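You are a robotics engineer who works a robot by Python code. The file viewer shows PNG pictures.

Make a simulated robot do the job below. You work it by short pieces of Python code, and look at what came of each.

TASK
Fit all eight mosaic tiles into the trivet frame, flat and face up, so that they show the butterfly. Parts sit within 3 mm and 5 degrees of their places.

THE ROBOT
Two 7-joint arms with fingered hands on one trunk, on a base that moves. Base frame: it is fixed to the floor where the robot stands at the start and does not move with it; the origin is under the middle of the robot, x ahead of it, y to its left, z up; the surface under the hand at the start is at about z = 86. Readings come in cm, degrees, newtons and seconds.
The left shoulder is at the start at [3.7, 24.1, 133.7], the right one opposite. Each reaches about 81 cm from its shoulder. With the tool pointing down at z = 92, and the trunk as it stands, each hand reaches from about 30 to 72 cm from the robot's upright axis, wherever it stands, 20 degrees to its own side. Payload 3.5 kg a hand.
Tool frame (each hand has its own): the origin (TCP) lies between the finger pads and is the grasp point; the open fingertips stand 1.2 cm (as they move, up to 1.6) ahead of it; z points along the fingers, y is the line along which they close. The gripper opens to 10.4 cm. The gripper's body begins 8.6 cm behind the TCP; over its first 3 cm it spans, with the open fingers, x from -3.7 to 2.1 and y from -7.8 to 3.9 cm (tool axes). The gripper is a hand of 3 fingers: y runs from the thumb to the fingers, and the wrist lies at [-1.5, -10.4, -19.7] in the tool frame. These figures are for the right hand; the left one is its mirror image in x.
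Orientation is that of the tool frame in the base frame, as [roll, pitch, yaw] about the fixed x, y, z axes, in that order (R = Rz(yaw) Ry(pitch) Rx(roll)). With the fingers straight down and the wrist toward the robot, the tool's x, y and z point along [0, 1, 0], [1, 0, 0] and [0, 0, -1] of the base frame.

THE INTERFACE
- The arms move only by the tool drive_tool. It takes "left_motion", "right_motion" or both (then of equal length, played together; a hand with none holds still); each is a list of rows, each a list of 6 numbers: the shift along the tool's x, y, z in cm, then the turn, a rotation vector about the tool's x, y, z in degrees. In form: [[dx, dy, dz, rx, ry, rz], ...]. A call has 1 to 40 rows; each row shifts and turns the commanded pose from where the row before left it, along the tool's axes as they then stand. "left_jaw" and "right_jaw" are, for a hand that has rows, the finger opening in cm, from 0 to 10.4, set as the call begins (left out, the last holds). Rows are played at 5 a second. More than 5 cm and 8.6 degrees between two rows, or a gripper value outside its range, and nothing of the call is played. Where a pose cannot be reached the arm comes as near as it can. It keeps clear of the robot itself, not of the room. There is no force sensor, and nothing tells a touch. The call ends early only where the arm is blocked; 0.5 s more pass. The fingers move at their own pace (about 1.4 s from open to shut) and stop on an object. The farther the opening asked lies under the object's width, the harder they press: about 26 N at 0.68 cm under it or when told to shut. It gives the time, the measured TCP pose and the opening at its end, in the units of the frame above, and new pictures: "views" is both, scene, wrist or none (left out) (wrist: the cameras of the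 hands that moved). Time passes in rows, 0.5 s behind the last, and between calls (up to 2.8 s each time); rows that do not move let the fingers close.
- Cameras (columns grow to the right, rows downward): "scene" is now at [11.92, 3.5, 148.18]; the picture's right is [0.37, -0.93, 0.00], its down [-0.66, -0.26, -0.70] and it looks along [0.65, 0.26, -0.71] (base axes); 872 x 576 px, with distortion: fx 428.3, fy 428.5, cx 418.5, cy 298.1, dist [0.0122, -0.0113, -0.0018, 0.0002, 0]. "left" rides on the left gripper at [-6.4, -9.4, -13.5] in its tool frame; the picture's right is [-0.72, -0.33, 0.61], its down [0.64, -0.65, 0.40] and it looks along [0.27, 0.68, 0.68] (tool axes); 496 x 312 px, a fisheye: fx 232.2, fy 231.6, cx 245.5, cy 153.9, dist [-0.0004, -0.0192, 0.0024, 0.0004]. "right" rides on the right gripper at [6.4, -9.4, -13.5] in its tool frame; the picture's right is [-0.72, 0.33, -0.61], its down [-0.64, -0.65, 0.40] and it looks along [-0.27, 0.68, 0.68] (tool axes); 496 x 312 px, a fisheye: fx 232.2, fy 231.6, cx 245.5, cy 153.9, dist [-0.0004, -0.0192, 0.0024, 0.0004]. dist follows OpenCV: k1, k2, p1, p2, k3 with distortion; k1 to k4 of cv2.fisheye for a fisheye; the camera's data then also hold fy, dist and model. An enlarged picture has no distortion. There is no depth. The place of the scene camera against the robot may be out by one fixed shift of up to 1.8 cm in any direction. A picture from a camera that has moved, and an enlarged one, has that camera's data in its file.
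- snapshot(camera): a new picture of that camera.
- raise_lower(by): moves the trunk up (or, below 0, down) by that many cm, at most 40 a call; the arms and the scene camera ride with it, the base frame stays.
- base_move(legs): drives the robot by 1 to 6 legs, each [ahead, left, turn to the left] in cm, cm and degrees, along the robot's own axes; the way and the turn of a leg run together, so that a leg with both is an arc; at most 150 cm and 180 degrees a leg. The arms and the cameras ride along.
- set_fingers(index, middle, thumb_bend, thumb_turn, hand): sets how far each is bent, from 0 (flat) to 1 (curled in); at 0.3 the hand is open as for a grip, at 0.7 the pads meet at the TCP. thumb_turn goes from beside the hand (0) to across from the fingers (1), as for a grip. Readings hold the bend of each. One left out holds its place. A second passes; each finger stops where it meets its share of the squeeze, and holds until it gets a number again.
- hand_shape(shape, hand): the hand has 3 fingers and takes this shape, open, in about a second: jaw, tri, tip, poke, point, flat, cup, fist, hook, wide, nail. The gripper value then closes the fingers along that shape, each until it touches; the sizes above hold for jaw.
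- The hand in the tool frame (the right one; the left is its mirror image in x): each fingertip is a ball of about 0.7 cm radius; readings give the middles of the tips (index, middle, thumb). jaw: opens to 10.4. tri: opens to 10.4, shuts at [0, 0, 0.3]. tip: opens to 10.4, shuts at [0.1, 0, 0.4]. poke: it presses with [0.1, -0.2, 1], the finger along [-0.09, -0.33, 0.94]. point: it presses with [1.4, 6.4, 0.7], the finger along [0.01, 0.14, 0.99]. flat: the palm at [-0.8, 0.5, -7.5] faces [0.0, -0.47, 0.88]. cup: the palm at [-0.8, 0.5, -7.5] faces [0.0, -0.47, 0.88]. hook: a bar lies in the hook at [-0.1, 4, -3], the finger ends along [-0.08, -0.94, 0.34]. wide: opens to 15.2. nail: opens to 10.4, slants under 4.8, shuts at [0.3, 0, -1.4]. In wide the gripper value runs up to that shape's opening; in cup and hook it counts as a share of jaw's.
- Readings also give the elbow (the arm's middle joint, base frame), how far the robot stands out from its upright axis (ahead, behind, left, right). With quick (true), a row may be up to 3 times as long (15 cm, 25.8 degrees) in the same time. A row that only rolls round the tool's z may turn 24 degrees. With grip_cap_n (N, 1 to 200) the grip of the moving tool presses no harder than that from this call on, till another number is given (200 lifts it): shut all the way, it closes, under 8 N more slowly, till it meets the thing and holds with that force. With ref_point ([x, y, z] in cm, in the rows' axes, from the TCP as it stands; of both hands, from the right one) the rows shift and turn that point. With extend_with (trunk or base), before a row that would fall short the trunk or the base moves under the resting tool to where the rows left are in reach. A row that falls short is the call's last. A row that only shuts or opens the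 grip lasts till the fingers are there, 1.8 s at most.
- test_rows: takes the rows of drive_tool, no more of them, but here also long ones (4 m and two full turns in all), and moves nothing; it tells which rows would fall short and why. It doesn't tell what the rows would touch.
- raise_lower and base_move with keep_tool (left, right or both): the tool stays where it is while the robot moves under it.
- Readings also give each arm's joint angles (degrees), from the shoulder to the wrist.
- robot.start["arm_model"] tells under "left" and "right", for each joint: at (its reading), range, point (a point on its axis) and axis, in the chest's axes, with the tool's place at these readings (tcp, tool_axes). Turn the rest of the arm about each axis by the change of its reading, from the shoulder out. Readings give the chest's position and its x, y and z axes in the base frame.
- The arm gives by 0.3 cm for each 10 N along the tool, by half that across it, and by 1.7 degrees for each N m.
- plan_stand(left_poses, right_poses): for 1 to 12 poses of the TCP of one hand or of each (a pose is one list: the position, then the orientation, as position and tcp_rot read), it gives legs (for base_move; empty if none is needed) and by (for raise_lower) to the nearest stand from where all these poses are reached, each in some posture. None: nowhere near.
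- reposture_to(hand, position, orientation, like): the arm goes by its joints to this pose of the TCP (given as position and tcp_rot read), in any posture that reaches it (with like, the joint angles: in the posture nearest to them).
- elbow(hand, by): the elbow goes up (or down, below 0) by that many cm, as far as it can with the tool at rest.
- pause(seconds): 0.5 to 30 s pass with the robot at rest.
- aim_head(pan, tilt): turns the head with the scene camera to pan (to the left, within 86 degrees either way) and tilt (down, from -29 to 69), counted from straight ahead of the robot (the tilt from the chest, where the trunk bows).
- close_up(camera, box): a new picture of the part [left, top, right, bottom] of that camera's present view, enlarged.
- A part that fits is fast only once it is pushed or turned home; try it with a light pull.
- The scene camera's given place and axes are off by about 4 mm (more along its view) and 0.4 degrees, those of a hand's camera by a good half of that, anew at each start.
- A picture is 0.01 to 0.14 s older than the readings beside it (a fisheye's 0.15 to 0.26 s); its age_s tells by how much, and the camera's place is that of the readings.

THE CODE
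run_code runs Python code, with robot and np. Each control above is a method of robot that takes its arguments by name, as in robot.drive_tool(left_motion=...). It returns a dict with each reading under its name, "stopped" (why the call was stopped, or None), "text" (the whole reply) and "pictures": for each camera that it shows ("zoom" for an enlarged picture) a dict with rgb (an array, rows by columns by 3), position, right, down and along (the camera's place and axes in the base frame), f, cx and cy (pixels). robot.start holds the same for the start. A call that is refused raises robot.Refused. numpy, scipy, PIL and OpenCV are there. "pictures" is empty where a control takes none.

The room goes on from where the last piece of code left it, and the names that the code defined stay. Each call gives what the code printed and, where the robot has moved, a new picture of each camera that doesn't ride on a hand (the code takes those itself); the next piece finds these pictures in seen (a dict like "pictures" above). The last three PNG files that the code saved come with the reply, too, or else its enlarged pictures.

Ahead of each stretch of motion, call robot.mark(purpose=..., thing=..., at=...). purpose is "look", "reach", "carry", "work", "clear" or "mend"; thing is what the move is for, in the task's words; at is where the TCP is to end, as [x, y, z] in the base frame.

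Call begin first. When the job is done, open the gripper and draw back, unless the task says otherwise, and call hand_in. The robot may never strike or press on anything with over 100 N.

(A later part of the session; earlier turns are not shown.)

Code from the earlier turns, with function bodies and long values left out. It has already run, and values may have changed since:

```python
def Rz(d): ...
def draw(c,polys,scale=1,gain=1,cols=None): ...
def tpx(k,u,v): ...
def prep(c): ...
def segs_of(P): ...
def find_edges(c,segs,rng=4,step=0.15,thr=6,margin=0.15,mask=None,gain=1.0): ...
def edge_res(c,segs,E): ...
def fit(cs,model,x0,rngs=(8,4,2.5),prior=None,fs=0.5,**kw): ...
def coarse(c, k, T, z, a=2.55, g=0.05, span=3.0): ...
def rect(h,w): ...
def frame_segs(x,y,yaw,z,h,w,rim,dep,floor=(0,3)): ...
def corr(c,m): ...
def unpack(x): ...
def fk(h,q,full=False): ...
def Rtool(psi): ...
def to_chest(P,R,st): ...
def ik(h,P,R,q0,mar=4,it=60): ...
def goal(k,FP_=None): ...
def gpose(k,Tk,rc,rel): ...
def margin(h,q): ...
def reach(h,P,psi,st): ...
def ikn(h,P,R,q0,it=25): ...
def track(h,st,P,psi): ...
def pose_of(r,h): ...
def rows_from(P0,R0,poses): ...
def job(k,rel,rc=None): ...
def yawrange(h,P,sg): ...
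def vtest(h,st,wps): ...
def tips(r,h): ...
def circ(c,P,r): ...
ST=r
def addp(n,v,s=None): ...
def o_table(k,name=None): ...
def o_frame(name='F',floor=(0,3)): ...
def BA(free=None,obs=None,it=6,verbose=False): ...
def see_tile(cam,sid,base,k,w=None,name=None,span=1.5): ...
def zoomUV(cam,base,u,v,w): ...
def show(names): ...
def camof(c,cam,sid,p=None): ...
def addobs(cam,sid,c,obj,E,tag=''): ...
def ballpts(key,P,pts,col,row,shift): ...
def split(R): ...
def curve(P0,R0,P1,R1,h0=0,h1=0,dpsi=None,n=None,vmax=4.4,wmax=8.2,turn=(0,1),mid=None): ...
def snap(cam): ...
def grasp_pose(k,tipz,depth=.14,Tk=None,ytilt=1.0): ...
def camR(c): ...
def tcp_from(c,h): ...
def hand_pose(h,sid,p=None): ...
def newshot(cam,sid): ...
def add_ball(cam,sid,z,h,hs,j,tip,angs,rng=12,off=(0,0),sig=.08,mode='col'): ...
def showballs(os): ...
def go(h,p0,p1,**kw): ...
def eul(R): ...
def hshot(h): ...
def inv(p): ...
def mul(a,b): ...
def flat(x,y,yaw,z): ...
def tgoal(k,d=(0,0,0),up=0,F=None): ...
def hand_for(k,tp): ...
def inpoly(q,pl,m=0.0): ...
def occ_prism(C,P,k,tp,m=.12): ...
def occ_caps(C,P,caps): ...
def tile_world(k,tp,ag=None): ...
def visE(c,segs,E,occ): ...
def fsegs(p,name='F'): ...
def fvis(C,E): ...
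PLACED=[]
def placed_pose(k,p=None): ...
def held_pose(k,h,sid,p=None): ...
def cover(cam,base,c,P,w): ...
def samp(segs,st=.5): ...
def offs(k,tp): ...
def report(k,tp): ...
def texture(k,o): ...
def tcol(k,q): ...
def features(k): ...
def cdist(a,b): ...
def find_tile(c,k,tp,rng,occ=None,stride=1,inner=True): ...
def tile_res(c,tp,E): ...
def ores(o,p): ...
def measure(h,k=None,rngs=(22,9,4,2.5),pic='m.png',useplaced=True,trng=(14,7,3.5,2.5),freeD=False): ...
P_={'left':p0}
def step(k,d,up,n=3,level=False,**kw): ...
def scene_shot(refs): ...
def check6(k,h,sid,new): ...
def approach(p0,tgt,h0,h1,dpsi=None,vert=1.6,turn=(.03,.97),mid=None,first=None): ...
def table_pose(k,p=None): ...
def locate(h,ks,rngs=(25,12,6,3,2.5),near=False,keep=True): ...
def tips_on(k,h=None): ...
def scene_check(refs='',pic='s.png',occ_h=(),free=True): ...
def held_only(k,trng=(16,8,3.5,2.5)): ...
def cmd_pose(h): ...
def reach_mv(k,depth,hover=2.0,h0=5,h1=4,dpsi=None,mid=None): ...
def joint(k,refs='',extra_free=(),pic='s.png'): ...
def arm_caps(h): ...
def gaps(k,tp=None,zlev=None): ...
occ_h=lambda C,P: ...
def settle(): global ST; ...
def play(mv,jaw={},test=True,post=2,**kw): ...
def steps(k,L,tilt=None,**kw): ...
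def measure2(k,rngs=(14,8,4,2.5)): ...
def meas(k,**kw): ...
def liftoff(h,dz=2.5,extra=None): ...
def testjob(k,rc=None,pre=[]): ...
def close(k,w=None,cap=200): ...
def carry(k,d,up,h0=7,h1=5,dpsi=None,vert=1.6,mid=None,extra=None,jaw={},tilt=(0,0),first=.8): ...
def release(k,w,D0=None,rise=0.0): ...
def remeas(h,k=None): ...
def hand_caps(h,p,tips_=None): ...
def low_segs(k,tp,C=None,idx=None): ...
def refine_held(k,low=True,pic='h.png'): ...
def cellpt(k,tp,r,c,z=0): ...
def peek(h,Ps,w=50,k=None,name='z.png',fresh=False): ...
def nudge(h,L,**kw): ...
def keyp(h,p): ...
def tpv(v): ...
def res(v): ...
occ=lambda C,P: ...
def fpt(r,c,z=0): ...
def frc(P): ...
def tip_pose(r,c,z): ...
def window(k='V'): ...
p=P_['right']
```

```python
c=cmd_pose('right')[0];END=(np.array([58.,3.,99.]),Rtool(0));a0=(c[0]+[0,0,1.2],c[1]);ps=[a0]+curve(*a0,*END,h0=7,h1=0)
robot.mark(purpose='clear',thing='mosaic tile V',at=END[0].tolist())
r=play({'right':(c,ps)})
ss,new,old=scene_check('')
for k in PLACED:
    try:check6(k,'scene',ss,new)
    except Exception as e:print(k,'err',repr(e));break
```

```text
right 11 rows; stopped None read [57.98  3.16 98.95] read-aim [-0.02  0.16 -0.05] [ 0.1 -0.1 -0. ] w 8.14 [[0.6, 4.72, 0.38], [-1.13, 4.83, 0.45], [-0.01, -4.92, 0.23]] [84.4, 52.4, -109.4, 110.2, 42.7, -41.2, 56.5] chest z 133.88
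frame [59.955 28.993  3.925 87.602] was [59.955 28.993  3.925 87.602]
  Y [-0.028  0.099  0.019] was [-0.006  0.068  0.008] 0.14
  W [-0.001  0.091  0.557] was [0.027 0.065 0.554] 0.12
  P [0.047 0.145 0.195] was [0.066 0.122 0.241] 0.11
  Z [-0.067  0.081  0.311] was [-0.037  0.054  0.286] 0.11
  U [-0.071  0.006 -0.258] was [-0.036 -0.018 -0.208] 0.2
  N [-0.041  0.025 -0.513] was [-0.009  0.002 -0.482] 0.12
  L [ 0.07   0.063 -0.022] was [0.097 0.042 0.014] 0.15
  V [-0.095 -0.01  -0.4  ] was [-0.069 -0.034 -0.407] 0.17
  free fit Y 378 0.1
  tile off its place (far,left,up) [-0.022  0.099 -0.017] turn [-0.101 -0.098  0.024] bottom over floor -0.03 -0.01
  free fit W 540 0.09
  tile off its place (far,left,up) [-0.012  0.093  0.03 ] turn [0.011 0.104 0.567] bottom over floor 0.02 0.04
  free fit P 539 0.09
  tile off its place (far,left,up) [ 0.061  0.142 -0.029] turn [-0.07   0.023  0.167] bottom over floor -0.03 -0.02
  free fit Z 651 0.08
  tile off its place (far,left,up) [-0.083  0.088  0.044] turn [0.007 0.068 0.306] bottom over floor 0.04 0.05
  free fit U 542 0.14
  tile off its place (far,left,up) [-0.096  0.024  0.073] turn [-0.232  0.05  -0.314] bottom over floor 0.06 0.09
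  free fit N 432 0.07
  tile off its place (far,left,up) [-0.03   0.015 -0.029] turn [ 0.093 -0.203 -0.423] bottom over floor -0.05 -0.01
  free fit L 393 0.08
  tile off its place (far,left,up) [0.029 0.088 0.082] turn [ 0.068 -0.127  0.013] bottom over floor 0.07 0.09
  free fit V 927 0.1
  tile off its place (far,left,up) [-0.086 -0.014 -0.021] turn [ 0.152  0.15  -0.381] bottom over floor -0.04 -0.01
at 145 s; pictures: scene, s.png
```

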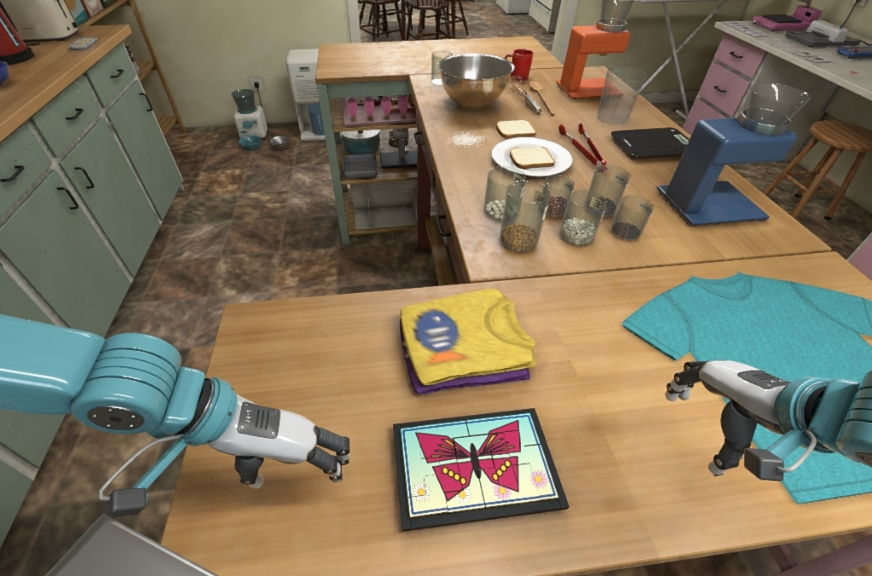

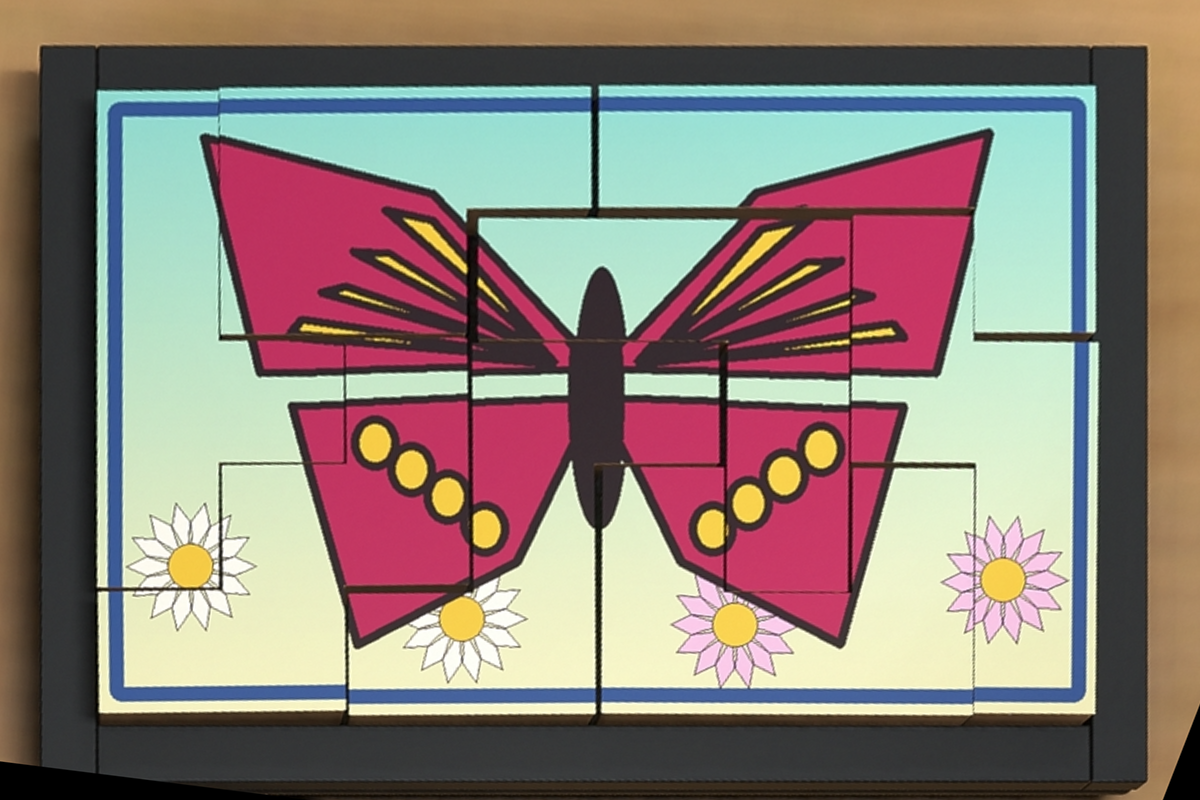

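Request:
hand_in()

```text
Handed in.
```

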